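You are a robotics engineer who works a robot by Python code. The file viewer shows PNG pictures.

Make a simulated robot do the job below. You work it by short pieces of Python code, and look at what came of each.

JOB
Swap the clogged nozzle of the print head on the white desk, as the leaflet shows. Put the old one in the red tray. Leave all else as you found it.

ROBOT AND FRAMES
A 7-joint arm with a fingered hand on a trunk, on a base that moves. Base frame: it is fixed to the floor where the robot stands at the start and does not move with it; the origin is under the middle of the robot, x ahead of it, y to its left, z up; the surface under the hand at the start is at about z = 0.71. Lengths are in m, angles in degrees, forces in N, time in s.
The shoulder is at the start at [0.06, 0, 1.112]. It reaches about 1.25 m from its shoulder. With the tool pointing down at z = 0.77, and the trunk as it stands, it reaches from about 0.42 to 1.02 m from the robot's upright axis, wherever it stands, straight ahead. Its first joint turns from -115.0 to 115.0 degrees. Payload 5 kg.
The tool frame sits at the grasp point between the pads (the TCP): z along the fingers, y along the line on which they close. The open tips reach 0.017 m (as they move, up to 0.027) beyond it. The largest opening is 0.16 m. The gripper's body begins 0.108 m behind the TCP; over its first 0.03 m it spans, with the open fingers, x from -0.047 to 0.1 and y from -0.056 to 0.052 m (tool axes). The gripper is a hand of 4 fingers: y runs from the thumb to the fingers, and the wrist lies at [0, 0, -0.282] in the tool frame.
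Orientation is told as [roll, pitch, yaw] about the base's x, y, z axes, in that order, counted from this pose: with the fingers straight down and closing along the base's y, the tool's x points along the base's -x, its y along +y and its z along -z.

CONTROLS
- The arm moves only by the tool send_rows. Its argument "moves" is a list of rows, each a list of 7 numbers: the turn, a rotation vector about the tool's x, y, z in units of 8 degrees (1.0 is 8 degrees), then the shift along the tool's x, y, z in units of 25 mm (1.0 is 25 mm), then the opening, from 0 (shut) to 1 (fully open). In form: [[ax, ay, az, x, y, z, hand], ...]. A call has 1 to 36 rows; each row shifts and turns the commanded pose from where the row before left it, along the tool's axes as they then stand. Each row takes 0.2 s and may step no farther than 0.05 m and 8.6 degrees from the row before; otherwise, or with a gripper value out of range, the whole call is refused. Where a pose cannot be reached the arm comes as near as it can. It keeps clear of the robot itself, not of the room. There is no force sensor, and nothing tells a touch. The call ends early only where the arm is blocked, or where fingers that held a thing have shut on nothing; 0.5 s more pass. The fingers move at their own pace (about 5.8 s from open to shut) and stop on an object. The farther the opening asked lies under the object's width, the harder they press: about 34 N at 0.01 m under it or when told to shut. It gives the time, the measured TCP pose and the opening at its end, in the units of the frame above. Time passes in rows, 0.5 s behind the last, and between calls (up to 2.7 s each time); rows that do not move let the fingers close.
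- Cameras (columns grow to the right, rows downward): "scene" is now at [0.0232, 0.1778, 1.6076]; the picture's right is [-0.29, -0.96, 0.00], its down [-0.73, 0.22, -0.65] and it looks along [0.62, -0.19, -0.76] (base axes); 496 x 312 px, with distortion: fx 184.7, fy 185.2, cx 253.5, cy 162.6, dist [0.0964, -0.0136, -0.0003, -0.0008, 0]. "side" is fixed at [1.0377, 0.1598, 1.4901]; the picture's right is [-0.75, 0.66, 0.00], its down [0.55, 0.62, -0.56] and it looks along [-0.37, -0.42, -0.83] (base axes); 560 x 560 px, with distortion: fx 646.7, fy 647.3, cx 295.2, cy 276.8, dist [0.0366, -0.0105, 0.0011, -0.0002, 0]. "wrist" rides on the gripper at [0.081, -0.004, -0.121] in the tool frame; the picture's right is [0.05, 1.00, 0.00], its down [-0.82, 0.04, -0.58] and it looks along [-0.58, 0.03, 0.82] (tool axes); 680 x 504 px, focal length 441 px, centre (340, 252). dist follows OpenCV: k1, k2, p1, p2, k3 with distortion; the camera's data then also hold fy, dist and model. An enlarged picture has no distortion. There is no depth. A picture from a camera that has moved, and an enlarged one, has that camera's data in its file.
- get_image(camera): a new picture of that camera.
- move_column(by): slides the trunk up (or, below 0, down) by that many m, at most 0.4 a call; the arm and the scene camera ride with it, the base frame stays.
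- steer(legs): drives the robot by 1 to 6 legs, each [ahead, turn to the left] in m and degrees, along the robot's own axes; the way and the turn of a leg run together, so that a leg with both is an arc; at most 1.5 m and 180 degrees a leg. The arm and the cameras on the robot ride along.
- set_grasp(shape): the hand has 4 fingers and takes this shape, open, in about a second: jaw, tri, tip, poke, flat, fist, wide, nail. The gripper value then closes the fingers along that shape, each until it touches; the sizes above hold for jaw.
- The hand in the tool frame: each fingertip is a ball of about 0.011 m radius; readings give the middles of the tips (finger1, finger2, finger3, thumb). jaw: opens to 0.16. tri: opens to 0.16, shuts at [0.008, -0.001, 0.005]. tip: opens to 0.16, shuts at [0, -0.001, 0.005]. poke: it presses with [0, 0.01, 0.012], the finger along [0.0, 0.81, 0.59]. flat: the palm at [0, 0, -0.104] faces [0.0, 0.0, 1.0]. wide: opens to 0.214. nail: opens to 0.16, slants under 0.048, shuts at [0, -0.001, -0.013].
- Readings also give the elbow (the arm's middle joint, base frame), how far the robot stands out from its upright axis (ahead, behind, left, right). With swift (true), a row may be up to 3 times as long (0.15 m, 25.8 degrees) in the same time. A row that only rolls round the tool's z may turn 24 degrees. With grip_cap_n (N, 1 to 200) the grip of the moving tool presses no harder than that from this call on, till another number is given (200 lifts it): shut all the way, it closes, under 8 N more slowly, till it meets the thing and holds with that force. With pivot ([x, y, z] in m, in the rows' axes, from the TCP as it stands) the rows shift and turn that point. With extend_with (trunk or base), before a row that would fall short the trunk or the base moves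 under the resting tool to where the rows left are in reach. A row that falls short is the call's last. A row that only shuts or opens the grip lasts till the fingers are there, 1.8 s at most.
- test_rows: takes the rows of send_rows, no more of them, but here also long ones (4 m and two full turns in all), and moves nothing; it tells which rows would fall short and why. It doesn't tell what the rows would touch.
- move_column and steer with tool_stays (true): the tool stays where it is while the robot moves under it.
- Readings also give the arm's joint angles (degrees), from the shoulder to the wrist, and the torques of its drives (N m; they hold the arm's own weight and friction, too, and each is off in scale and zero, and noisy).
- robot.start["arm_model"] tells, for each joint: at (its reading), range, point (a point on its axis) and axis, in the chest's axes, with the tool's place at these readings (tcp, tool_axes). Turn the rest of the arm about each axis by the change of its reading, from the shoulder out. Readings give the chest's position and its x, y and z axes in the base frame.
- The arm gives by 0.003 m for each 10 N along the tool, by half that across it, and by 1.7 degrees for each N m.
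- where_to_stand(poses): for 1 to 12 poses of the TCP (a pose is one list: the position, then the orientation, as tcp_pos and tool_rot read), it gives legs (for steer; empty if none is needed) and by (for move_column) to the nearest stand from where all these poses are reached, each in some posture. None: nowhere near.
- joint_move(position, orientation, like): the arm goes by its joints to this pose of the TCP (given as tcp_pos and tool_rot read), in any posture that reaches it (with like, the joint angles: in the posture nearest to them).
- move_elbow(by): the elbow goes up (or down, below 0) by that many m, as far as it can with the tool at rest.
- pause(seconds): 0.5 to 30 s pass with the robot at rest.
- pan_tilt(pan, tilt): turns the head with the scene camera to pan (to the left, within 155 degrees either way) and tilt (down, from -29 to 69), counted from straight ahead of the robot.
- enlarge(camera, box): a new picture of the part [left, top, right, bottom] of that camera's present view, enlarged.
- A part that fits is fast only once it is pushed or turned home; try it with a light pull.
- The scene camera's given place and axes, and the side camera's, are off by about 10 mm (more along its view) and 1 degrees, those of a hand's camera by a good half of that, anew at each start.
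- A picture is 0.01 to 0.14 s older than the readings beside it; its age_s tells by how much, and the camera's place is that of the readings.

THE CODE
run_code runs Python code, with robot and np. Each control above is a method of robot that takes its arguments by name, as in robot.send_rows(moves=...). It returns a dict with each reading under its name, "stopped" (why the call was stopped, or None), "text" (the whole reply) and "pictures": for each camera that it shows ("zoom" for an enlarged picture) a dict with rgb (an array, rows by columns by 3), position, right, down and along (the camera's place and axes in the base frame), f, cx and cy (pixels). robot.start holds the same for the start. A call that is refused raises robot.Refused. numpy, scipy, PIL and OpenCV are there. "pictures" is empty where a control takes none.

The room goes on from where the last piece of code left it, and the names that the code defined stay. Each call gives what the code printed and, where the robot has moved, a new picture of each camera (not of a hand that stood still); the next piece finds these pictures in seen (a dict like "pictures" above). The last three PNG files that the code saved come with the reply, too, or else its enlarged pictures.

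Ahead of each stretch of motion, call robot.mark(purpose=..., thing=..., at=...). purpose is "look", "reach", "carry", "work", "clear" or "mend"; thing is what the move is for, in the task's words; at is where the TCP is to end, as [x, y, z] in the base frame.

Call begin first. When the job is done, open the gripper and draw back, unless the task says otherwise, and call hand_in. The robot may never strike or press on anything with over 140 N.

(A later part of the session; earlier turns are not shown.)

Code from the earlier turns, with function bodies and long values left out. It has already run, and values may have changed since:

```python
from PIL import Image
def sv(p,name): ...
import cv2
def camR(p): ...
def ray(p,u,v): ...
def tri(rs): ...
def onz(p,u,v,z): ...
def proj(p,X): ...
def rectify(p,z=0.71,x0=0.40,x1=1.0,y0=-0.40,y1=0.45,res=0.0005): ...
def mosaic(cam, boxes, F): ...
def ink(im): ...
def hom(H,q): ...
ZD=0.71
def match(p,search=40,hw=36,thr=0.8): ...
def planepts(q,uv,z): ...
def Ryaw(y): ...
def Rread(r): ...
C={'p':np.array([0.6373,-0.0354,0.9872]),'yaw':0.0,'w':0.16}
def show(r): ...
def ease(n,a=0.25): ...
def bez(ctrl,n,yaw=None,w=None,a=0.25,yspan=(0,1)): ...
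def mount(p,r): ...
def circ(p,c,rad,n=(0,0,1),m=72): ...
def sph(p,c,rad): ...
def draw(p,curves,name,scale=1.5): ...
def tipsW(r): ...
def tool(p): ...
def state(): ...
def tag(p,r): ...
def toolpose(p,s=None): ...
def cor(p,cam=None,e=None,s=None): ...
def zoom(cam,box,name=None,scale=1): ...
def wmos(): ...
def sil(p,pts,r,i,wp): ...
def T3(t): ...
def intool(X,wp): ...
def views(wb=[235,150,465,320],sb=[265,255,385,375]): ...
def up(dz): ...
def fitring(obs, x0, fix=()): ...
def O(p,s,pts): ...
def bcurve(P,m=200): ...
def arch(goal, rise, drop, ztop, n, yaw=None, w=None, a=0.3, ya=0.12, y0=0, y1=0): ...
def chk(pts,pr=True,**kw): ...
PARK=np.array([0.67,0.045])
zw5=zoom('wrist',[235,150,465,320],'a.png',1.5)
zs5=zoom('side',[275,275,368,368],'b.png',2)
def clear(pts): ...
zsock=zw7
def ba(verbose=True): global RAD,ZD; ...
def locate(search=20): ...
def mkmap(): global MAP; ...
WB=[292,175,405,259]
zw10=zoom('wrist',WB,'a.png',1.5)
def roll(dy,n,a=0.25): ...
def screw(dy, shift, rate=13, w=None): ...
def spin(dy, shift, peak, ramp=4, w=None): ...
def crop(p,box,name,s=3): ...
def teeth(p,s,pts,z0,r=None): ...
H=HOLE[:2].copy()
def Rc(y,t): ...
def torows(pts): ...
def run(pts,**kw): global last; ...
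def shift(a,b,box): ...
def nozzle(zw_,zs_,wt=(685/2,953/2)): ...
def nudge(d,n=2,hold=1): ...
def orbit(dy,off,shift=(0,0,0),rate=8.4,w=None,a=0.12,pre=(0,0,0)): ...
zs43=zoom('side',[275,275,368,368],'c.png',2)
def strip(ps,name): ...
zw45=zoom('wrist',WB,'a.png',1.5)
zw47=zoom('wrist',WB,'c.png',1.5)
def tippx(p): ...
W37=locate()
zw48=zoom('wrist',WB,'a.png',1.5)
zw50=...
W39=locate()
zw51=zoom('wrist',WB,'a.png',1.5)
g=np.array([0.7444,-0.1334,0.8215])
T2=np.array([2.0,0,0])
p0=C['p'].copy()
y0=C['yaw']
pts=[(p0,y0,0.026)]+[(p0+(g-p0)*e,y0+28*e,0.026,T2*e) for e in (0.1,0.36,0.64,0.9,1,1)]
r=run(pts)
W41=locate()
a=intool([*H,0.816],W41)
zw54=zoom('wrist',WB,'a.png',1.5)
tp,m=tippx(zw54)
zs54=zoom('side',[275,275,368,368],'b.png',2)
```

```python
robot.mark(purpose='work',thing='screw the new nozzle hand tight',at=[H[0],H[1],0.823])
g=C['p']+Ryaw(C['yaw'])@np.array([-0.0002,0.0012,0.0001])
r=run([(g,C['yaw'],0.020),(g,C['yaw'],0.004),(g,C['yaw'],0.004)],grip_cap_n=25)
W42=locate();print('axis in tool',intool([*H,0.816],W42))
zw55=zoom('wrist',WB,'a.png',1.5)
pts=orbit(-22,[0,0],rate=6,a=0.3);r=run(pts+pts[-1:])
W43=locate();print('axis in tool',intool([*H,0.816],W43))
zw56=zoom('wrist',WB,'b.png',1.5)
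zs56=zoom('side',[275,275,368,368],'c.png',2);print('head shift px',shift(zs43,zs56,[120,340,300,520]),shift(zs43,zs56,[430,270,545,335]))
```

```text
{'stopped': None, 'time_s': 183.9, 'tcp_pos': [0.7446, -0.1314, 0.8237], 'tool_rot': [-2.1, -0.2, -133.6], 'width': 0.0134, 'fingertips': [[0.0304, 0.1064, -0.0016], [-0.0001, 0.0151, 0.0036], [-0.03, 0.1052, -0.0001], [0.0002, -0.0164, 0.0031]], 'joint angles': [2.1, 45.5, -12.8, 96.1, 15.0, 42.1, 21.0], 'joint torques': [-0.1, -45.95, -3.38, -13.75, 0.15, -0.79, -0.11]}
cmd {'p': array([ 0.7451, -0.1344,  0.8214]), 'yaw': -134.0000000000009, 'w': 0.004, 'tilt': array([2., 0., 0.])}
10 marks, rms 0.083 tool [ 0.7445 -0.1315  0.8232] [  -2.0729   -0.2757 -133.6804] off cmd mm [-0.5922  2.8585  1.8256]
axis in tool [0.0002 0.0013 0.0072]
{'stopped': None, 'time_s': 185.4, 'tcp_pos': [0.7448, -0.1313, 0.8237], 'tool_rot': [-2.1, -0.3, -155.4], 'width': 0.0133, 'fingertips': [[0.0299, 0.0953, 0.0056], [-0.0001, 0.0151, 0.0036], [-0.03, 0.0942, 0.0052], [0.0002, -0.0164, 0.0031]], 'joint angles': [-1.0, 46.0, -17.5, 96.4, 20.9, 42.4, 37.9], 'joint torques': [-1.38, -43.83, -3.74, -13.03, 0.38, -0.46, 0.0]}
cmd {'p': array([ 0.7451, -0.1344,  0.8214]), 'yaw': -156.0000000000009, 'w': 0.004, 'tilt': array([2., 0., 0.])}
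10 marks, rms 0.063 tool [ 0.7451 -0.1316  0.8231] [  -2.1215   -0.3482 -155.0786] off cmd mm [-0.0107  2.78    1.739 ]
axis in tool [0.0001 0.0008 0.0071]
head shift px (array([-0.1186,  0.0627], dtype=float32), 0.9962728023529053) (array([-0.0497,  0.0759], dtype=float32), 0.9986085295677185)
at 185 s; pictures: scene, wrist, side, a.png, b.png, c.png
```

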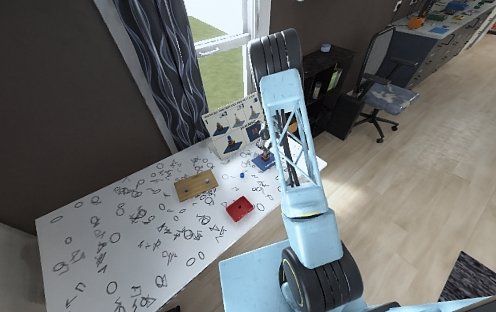

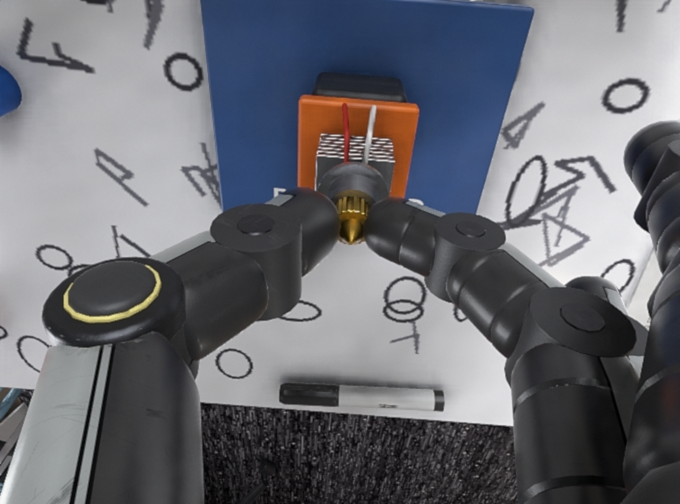

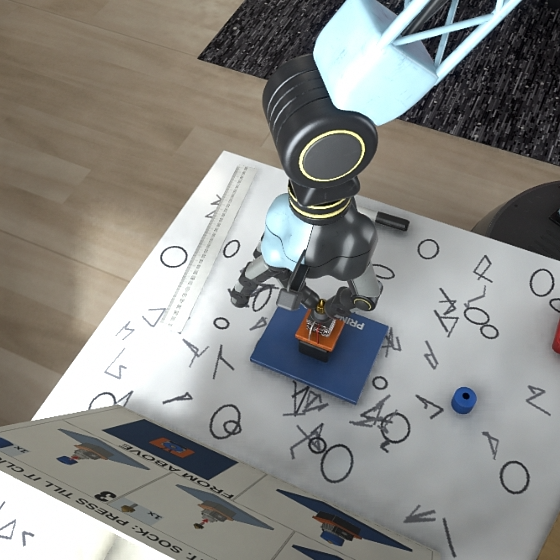

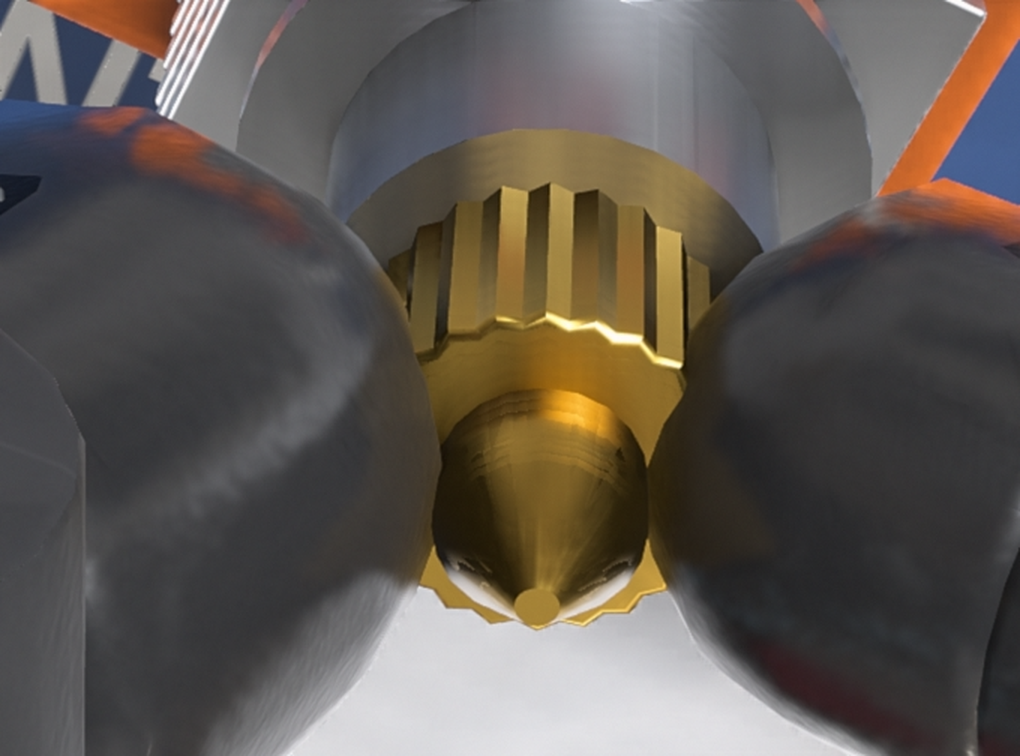

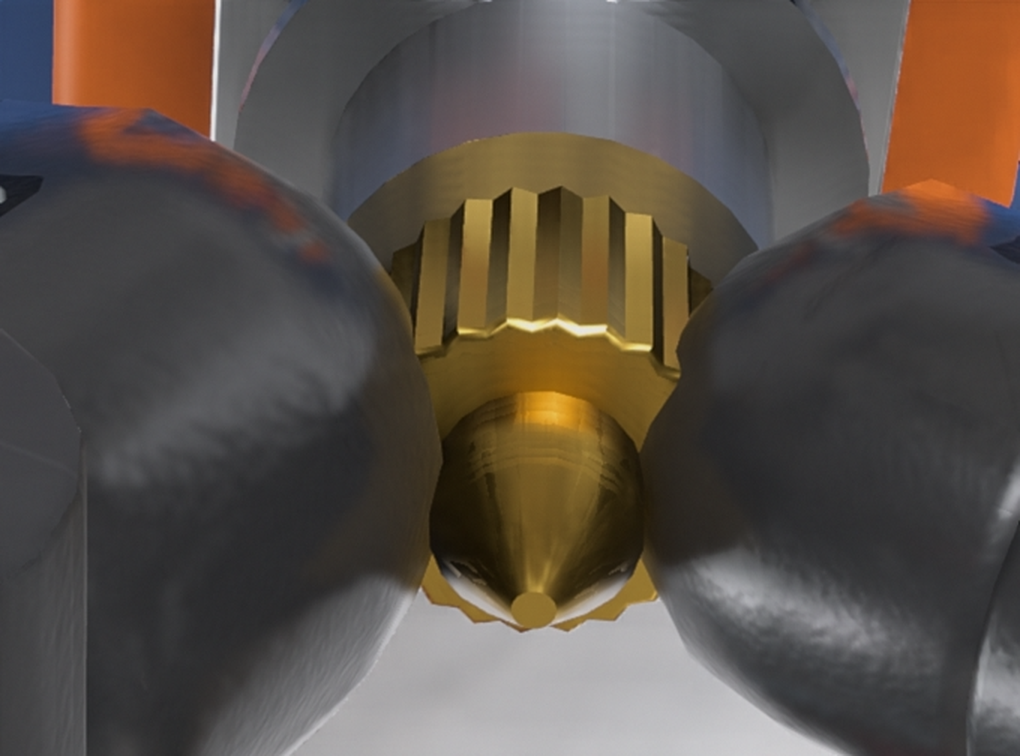

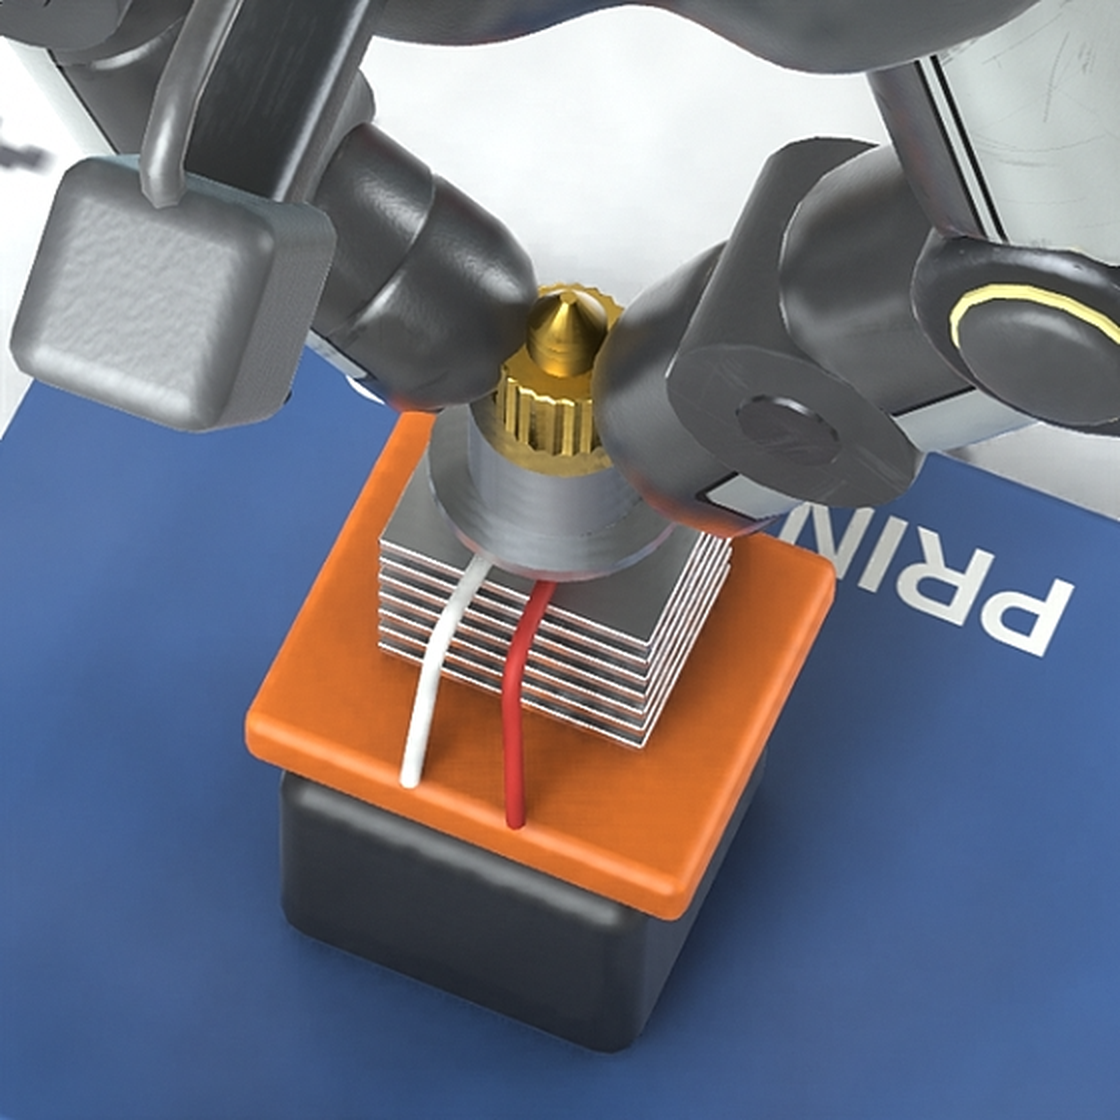

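```python
pts=orbit(-13,[0,0],rate=5,a=0.3);r=run(pts+pts[-1:])
W44=locate();print('axis in tool',intool([*H,0.816],W44))
zw57=zoom('wrist',WB,'b.png',1.5)
zs57=zoom('side',[275,275,368,368]);print('head shift px',shift(zs43,zs57,[120,340,300,520]),shift(zs43,zs57,[430,270,545,335]))
def sides(ps,name,box=(235,130,335,250),s=6):
    Image.fromarray(np.hstack([cv2.resize(np.asarray(p['rgb']).astype(np.uint8)[box[1]:box[3],box[0]:box[2]],None,fx=s,fy=s,interpolation=cv2.INTER_CUBIC) for p in ps])).save(name)
sides([zs56,zs57],'a.png')
```

```text
{'stopped': None, 'time_s': 186.5, 'tcp_pos': [0.745, -0.1312, 0.8236], 'tool_rot': [-1.9, -0.2, -168.2], 'width': 0.0134, 'fingertips': [[0.0299, 0.0953, 0.0056], [-0.0001, 0.0151, 0.0036], [-0.03, 0.0942, 0.0052], [0.0002, -0.0164, 0.0031]], 'joint angles': [-3.0, 46.3, -20.3, 96.8, 24.4, 42.4, 48.2], 'joint torques': [-1.79, -42.97, -3.79, -12.08, 0.72, -0.43, 0.0]}
cmd {'p': array([ 0.7451, -0.1344,  0.8214]), 'yaw': -169.0000000000009, 'w': 0.004, 'tilt': array([2., 0., 0.])}
7 marks, rms 0.098 tool [ 0.7453 -0.1315  0.8231] [  -1.9284   -0.2602 -167.9725] off cmd mm [0.1668 2.844  1.7205]
axis in tool [0.     0.0008 0.0071]
head shift px (array([-0.1247,  0.0691], dtype=float32), 0.9961473345756531) (array([-0.0492,  0.0834], dtype=float32), 0.9983278512954712)
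at 187 s; pictures: scene, wrist, side, b.png, a.png
```

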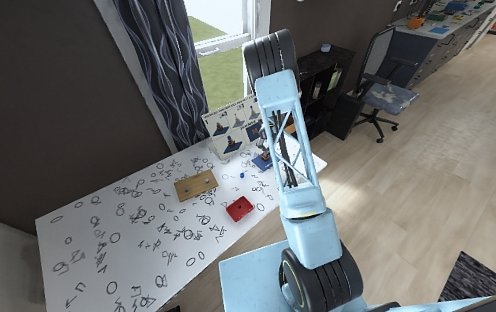

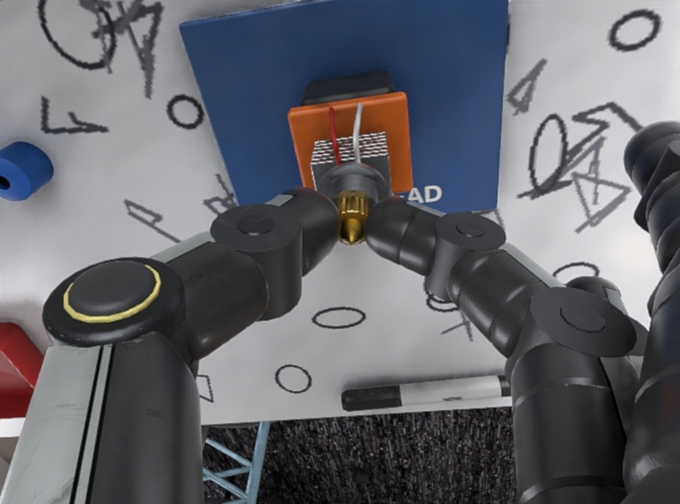

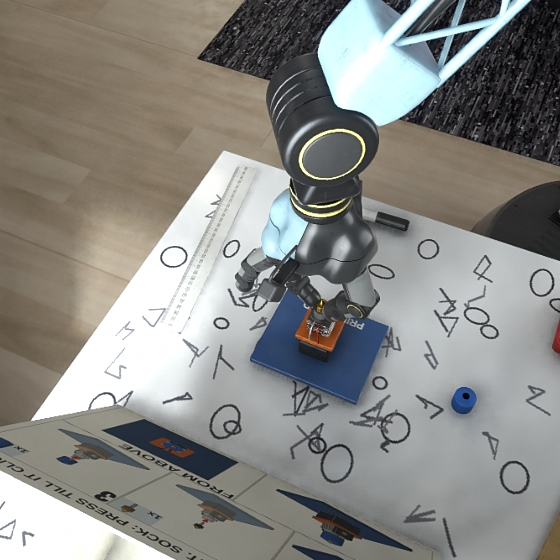

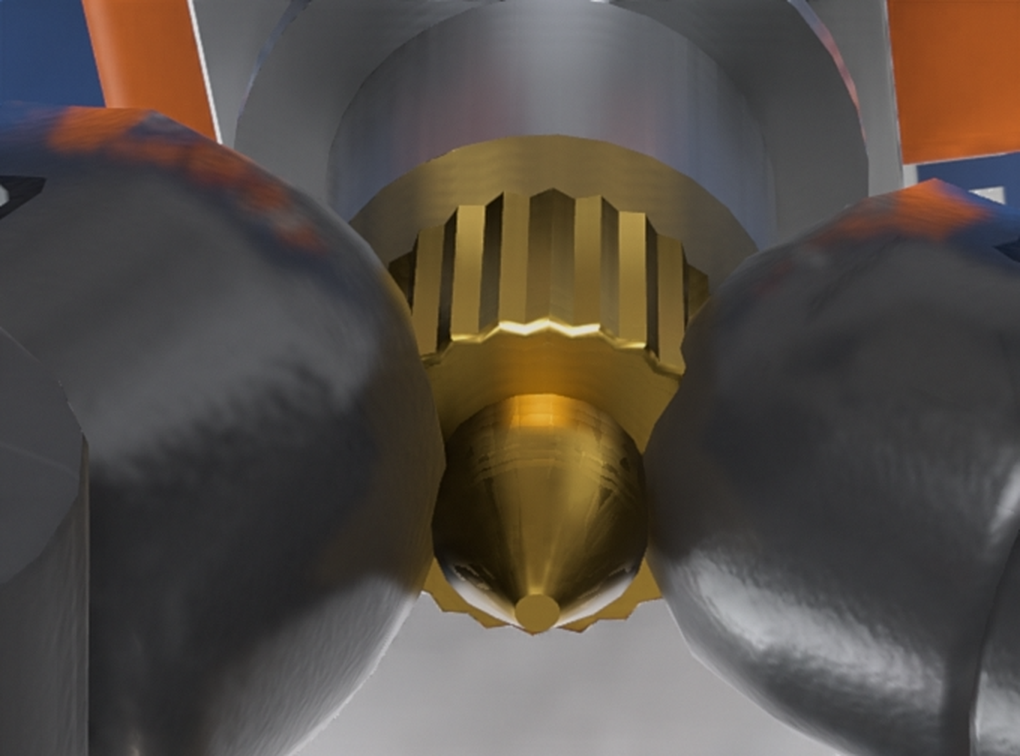

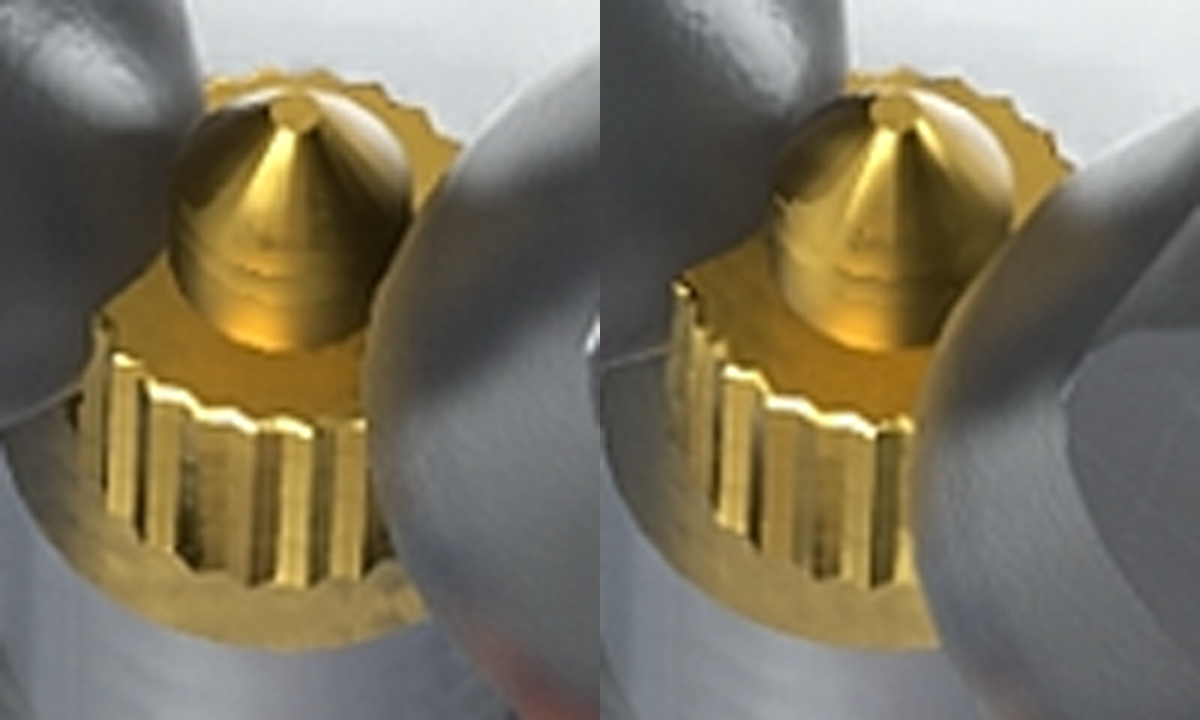

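```python
pts=orbit(-13,[0,0],rate=5,a=0.3);r=run(pts+pts[-1:])
W45=locate();print('axis in tool',intool([*H,0.816],W45))
zw58=zoom('wrist',WB,'b.png',1.5)
zs58=zoom('side',[275,275,368,368]);print('head shift px',shift(zs43,zs58,[120,340,300,520]),shift(zs43,zs58,[430,270,545,335]))
sides([zs57,zs58],'a.png')
```

```text
{'stopped': None, 'time_s': 187.7, 'tcp_pos': [0.7465, -0.1333, 0.8236], 'tool_rot': [-1.8, -0.1, 178.4], 'width': 0.0134, 'fingertips': [[0.0299, 0.0953, 0.0056], [-0.0001, 0.0151, 0.0036], [-0.03, 0.0942, 0.0052], [0.0002, -0.0164, 0.0031]], 'joint angles': [-4.9, 46.8, -23.2, 97.1, 27.9, 42.5, 58.8], 'joint torques': [0.87, -42.0, -7.17, -10.42, -0.12, -0.15, -0.03]}
cmd {'p': array([ 0.7451, -0.1344,  0.8214]), 'yaw': -182.0000000000009, 'w': 0.004, 'tilt': array([2., 0., 0.])}
12 marks, rms 0.087 tool [ 0.7466 -0.1316  0.8232] [ -1.818   -0.1409 178.7958] off cmd mm [1.4408 2.8171 1.8494]
axis in tool [-0.0011  0.0008  0.0072]
head shift px (array([-0.1311,  0.0652], dtype=float32), 0.9966608881950378) (array([-0.0867,  0.1819], dtype=float32), 0.5879153609275818)
at 188 s; pictures: scene, wrist, side, b.png, a.png
```

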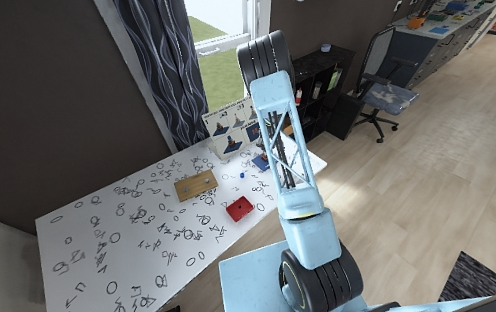

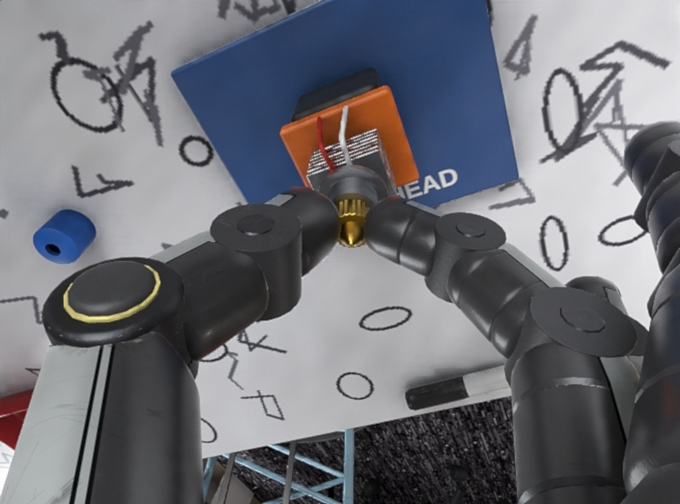

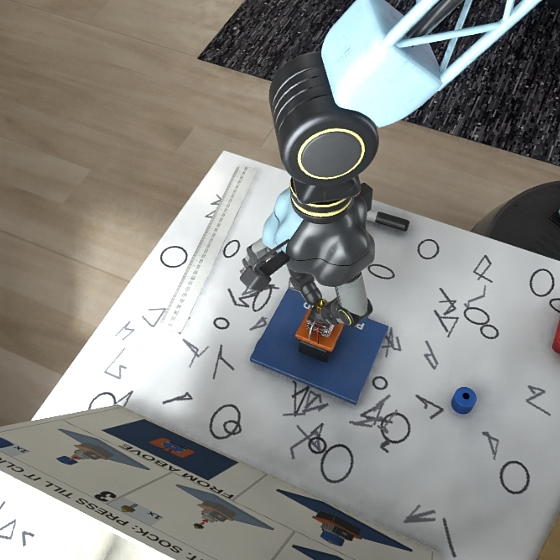

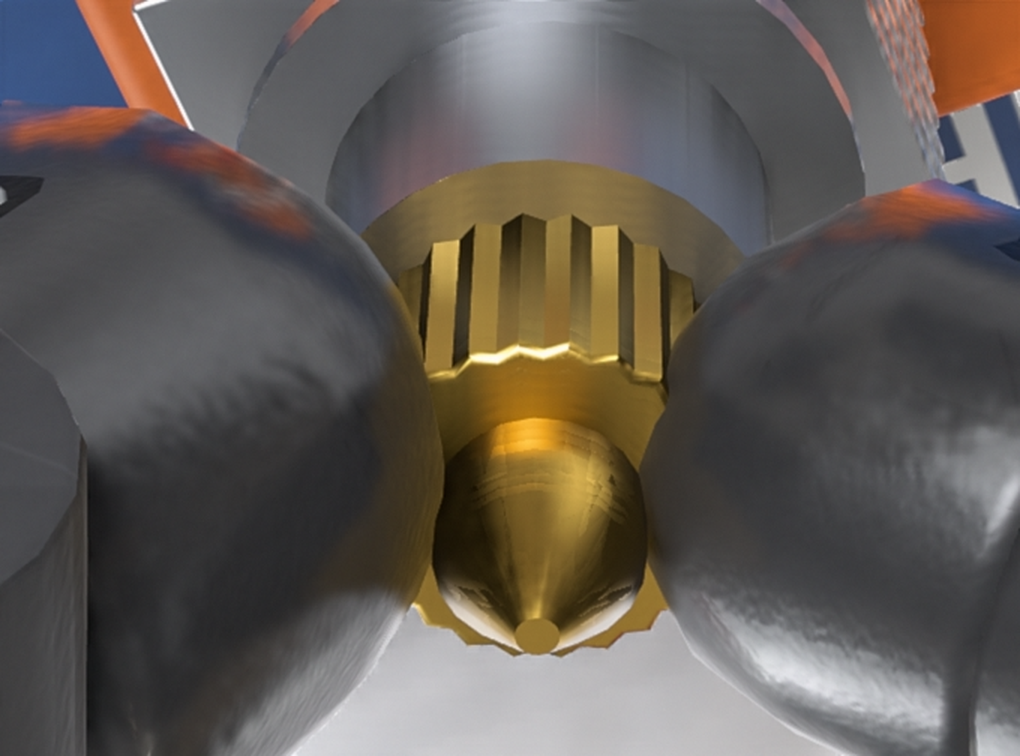

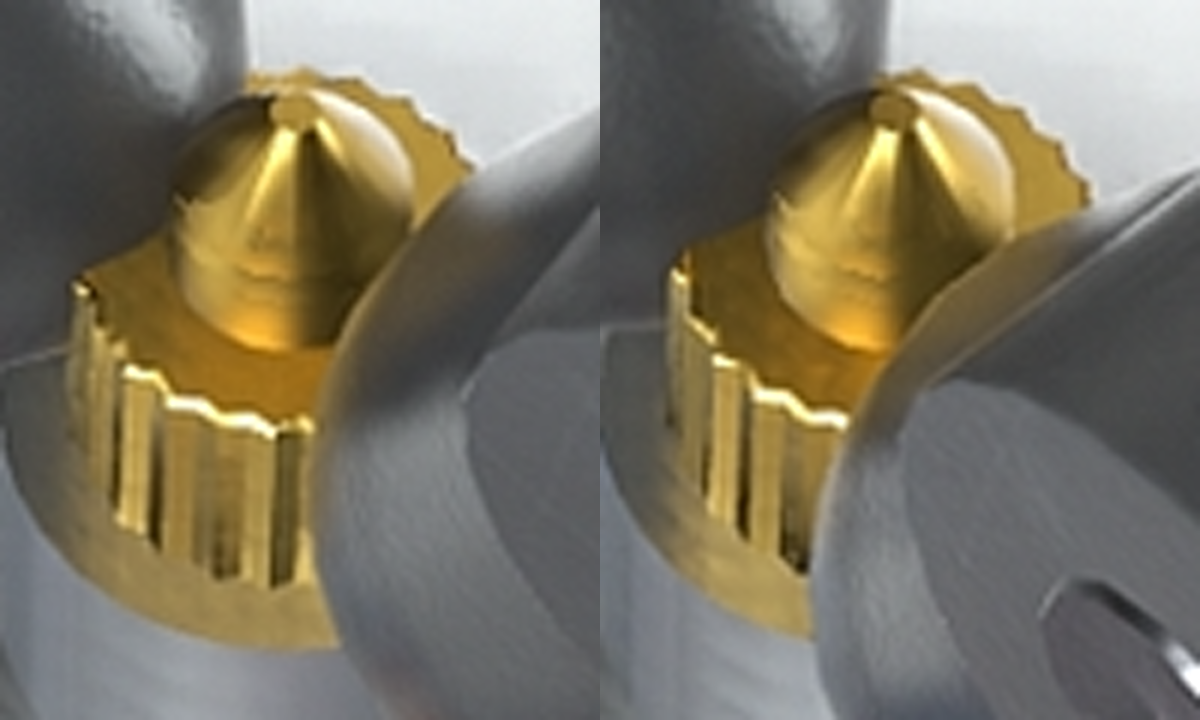

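```python
pts=orbit(-14,[-0.001,0.0005],rate=5,a=0.3,w=0.0);r=run([(C['p'].copy(),C['yaw'],0.0)]+pts+pts[-1:],grip_cap_n=34)
W46=locate();print('axis in tool',intool([*H,0.816],W46))
zw59=zoom('wrist',WB,'b.png',1.5)
zs59=zoom('side',[275,275,368,368]);print('head shift px',shift(zs43,zs59,[120,340,300,520]),shift(zs43,zs59,[430,270,545,335]))
sides([zs58,zs59],'a.png')
```

```text
{'stopped': None, 'time_s': 189.1, 'tcp_pos': [0.7495, -0.1321, 0.8235], 'tool_rot': [-1.9, 0.2, 164.3], 'width': 0.0135, 'fingertips': [[0.0299, 0.0953, 0.0056], [0.0004, 0.0146, 0.0035], [-0.03, 0.0942, 0.0052], [0.0007, -0.0149, 0.003]], 'joint angles': [-7.0, 47.3, -26.2, 97.4, 31.5, 42.6, 70.1], 'joint torques': [0.05, -41.12, -6.56, -7.65, -0.42, 1.44, -0.08]}
cmd {'p': array([ 0.7452, -0.1346,  0.8214]), 'yaw': -196.0000000000009, 'w': 0.0, 'tilt': array([2., 0., 0.])}
15 marks, rms 0.133 tool [ 0.7486 -0.1324  0.8232] [ -1.8268   0.171  164.7927] off cmd mm [3.3647 2.2599 1.7956]
axis in tool [-0.0032  0.0008  0.0072]
head shift px (array([-0.0702,  0.0295], dtype=float32), 0.9973820447921753) (array([-0.0099,  0.1696], dtype=float32), 0.6461008191108704)
at 189 s; pictures: scene, wrist, side, b.png, a.png
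```

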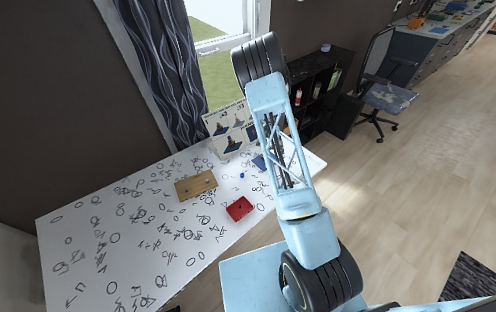

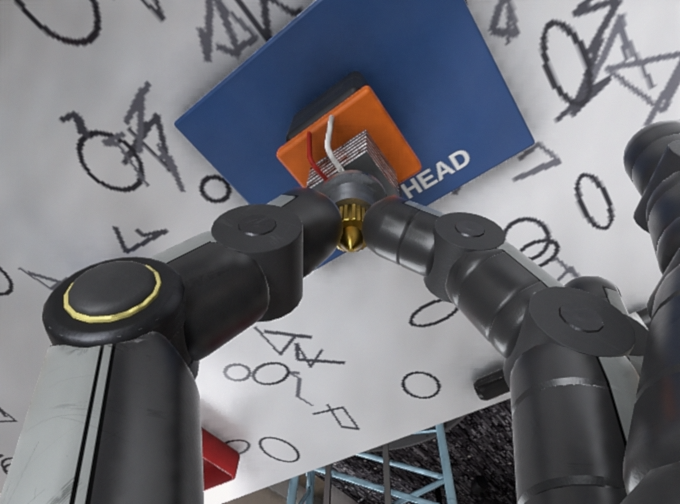

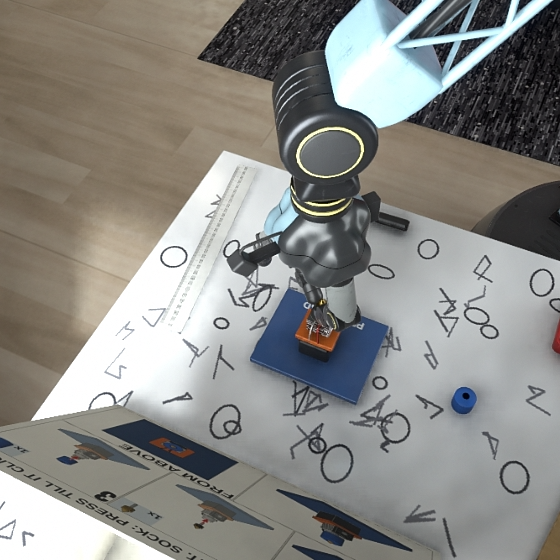

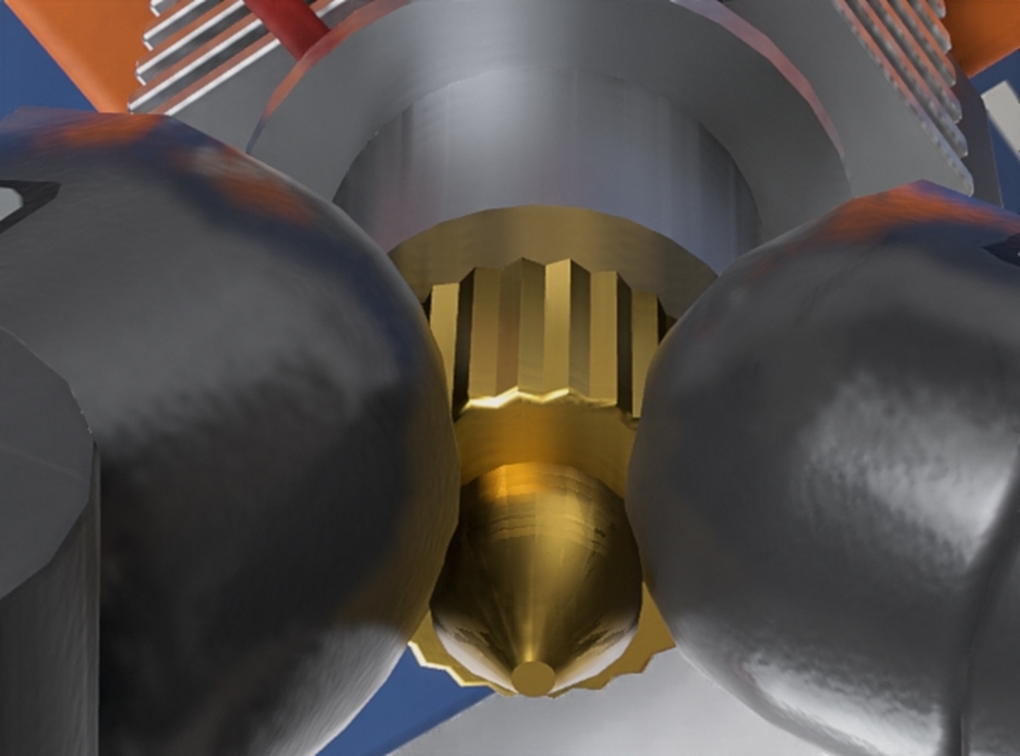

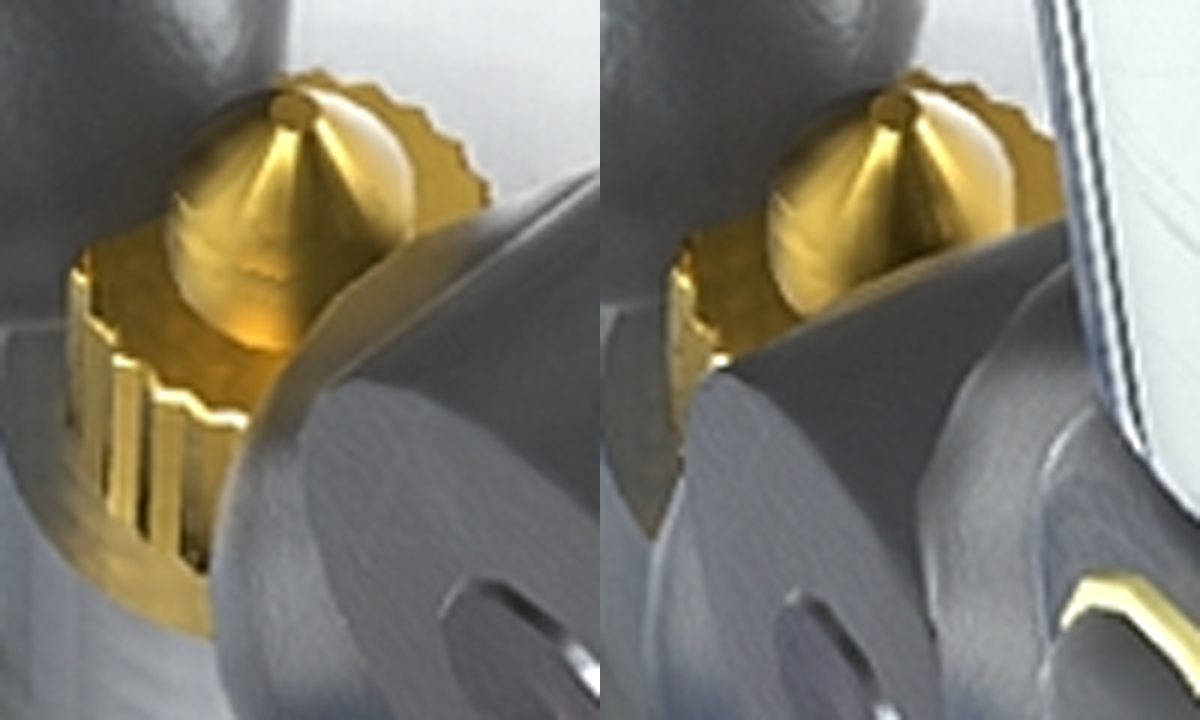

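```python
zk=zoom('side',[417,355,510,448],'c.png',1.5)
sk=fitring(O(zsock,2,[(657,592),(657,729),(573,660),(740,660)]),[*PARK,ZD+0.025,0.0045],fix=(2,));print('sock',sk);SK=sk[0][:2]
print(proj(cor(zk),sk[0][:3])*1.5)
robot.mark(purpose='clear',thing='new nozzle',at=[H[0],H[1],0.85])
r=run([(C['p'].copy(),C['yaw'],0.030)],grip_cap_n=25)
robot.mark(purpose='reach',thing='sock',at=[SK[0],SK[1],0.7305])
pts=arch([*(SK-[0.0005,0.002]),0.755],0.022,0.012,(0.90,0.86),18,yaw=-90,w=0.042,ya=0.14,y1=2);chk(pts,False);clear(pts)
pts=[(q,y,w,T2*max(0,1-(i+1)/6)) for i,(q,y,w) in enumerate(pts)]
r=run(pts)
W47=locate();print('sock in tool',intool([*SK,ZD+0.025],W47))
zw60=zoom('wrist',[235,120,465,290],'a.png',2)
zs60=zoom('side',[275,275,368,368]);print('head shift px',shift(zs5,zs60,[120,340,300,520]),shift(zs5,zs60,[430,270,545,335]))
sides([zs5,zs60],'b.png')
```

```text
sock (array([0.6682, 0.046 , 0.734 , 0.0045]), array([-0.02, -0.02,  0.02,  0.02]))
[438.723  368.0082]
{'stopped': None, 'time_s': 190.8, 'tcp_pos': [0.746, -0.1321, 0.8227], 'tool_rot': [-1.8, -0.2, 164.3], 'width': 0.0299, 'fingertips': [[0.0308, 0.1232, -0.0129], [0.0001, 0.0261, 0.0063], [-0.0307, 0.1232, -0.0142], [0.0003, -0.028, 0.004]], 'joint angles': [-7.1, 47.3, -26.3, 97.6, 31.4, 42.8, 70.2], 'joint torques': [-1.46, -42.69, -5.44, -12.11, 0.46, -0.14, -0.22]}
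cmd {'p': array([ 0.7452, -0.1346,  0.8214]), 'yaw': -196.0000000000009, 'w': 0.03, 'tilt': array([2., 0., 0.])}
max turn 7.684435168 max step 0.022942547718016747
every row is in reach
fingertips at the last pose, as now bent (base frame): [[0.79, 0.076, 0.766], [0.693, 0.046, 0.75], [0.791, 0.016, 0.767], [0.639, 0.045, 0.754]]
clearance to head, mm [-12, -12, -7, 7, 18, 21, 20, 18, 12, 3, 15, 38, 65, 85, 97, 100, 100, 100]
{'stopped': None, 'time_s': 194.8, 'tcp_pos': [0.6671, 0.0468, 0.7568], 'tool_rot': [-0.1, 0.2, -89.6], 'width': 0.0416, 'fingertips': [[0.03, 0.1224, -0.0119], [0.0, 0.0321, 0.0054], [-0.0299, 0.1237, -0.0154], [-0.0001, -0.0342, 0.0038]], 'joint angles': [-5.4, 44.1, -1.4, 111.3, 2.8, 24.8, 1.5], 'joint torques': [-1.6, -40.82, 0.01, -9.15, 0.39, -0.27, -0.06]}
cmd {'p': array([0.6677, 0.044 , 0.755 ]), 'yaw': -90.0, 'w': 0.042, 'tilt': array([0., 0., 0.])}
4 marks, rms 0.087 tool [0.667  0.046  0.7569] [ -0.1807   0.1895 -89.5988] off cmd mm [-0.6525  1.9756  1.8808]
sock in tool [-0.0001  0.0012  0.0229]
head shift px (array([0.7902, 1.0667], dtype=float32), 0.9935177564620972) (array([0.9013, 1.0884], dtype=float32), 0.9973533153533936)
at 195 s; pictures: scene, wrist, side, c.png, a.png, b.png
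```

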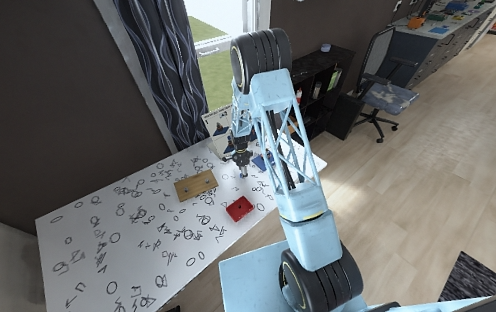

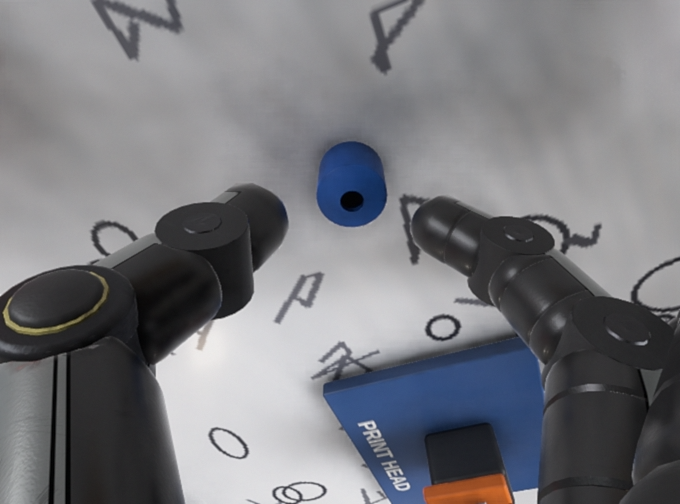

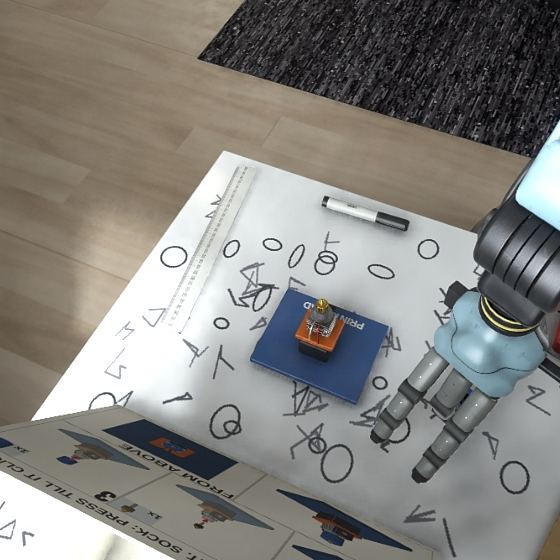

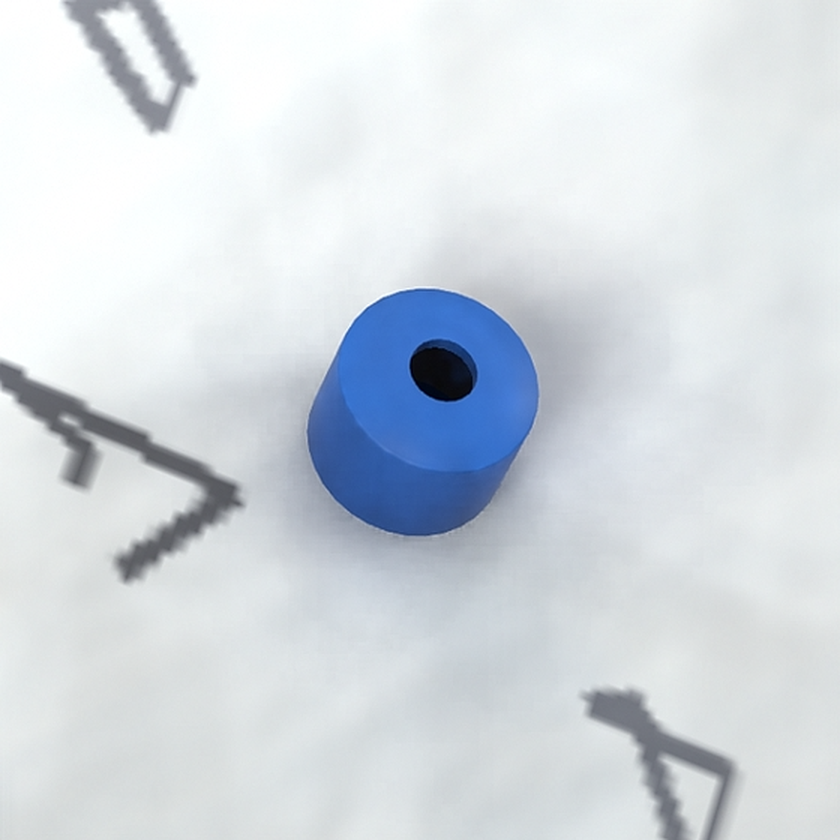

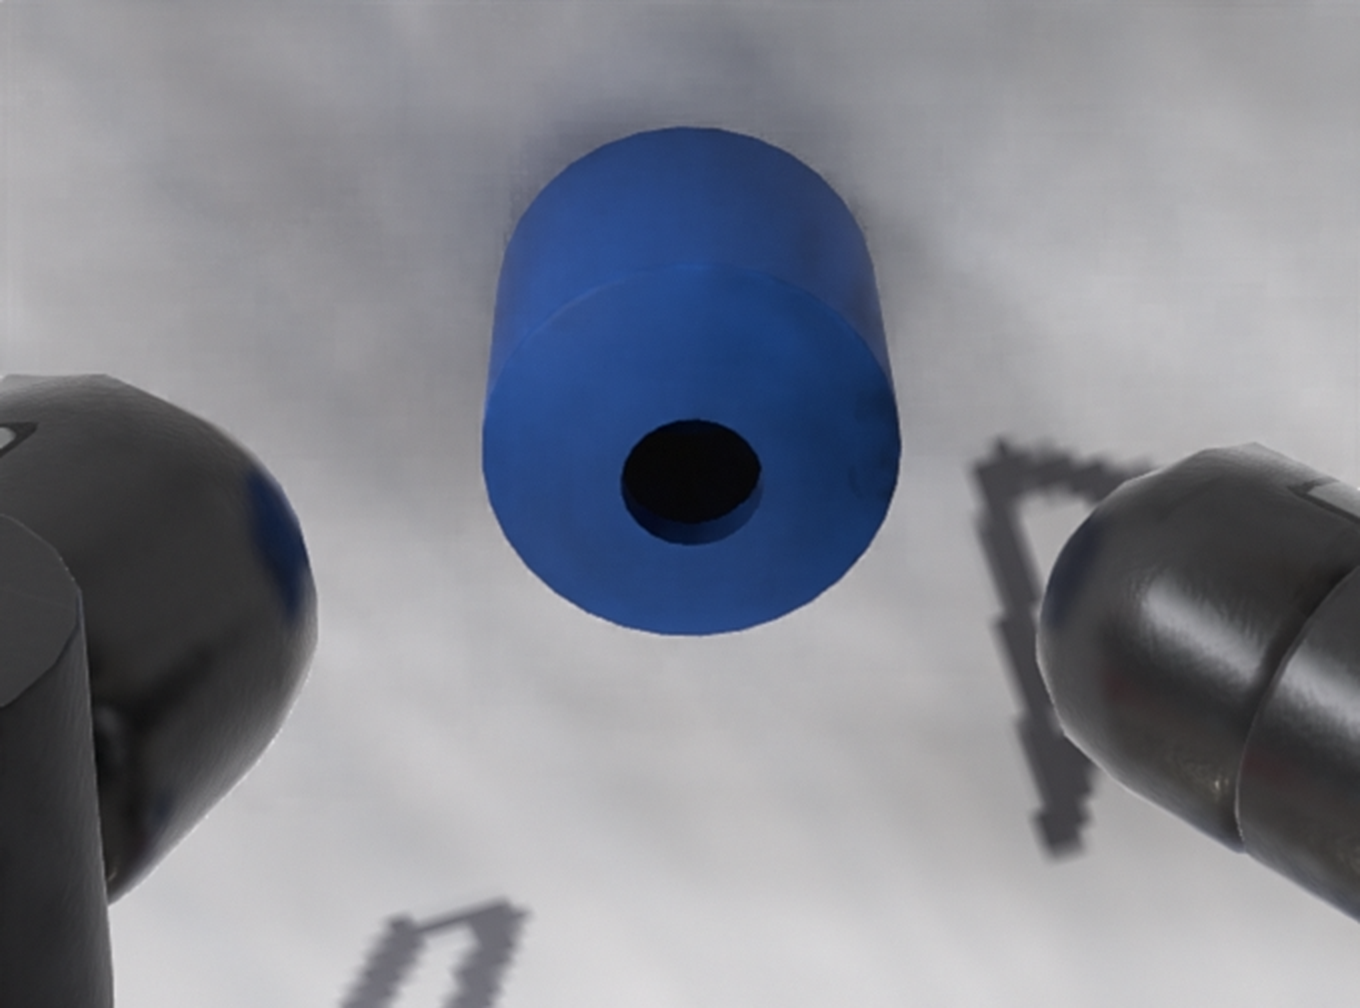

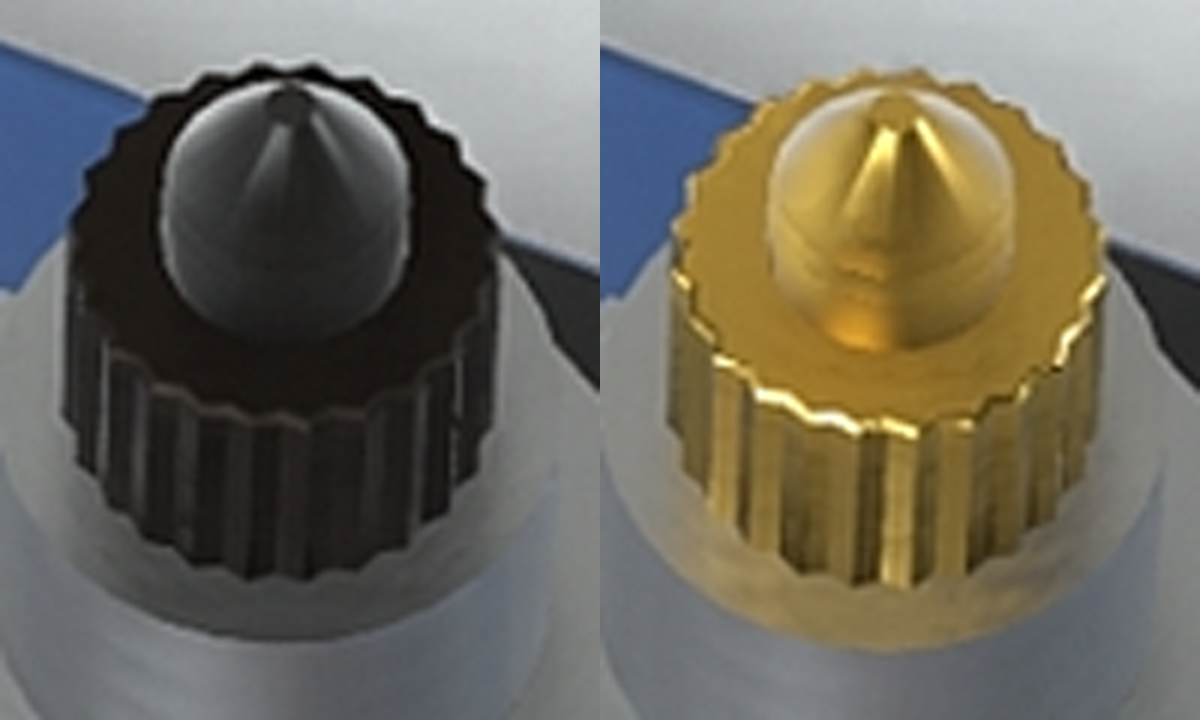

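```python
X,e=T3([(zw60,692/2,482/2),(zk,444/1.5,370/1.5)]);print(X,e,intool(X,zw60))
a=intool(onz(cor(zw60),692/2-.5,482/2-.5,ZD+0.025),zw60);print(a)
g=C['p']+Ryaw(C['yaw'])@np.array([a[0],a[1]-0.0002,0]);g[2]=0.7283
r=run(bez([[*g[:2],0.748],g],6,w=0.038,a=0.3))
W48=locate();zw61=zoom('wrist',[235,150,465,320],'a.png',1.5)
sf,m=shift(zw5,zw61,[270,230,410,370]);print('vs first grip px',sf,m)
if not r['stopped'] and abs(sf[0])<12 and abs(sf[1]+16)<12:
    r=run([(C['p'].copy(),C['yaw'],0.016)],grip_cap_n=25)
    zw62=zoom('wrist',[235,150,465,320],'b.png',1.5)
```

```text
[0.6681 0.0466 0.7346] [4.795338637157877e-05, 4.7953386371601996e-05] [0.0005 0.0012 0.0222]
[0.0001 0.0012 0.0229]
{'stopped': None, 'time_s': 196.4, 'tcp_pos': [0.6685, 0.0461, 0.73], 'tool_rot': [-0.2, 0.2, -89.6], 'width': 0.039, 'fingertips': [[0.0301, 0.1246, -0.0147], [-0.0002, 0.0295, 0.0059], [-0.0291, 0.1254, -0.0146], [-0.0002, -0.0323, 0.004]], 'joint angles': [-5.2, 46.8, -1.2, 110.7, 2.8, 22.7, 1.4], 'joint torques': [-0.88, -40.96, 0.26, -8.9, 0.31, -0.25, -0.16]}
cmd {'p': array([0.6687, 0.0441, 0.7283]), 'yaw': -90.0, 'w': 0.038, 'tilt': array([0., 0., 0.])}
3 marks, rms 0.061 tool [0.6672 0.0455 0.7307] [ -0.2198   0.2107 -89.6522] off cmd mm [-1.5129  1.3544  2.4475]
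vs first grip px [  8.9298 -17.9812] 0.9807642698287964
{'stopped': None, 'time_s': 197.9, 'tcp_pos': [0.6685, 0.0458, 0.73], 'tool_rot': [-0.1, 0.2, -89.7], 'width': 0.025, 'fingertips': [[0.0309, 0.1063, 0.0], [-0.0003, 0.0194, 0.0054], [-0.03, 0.1077, -0.003], [0.0004, -0.0226, 0.0031]], 'joint angles': [-5.2, 46.8, -1.2, 110.7, 2.8, 22.7, 1.4], 'joint torques': [-1.6, -41.32, 0.52, -9.13, 0.4, -0.14, -0.13]}
cmd {'p': array([0.6687, 0.0441, 0.7283]), 'yaw': -90.0, 'w': 0.016, 'tilt': array([0., 0., 0.])}
at 198 s; pictures: scene, wrist, side, a.png, b.png
```

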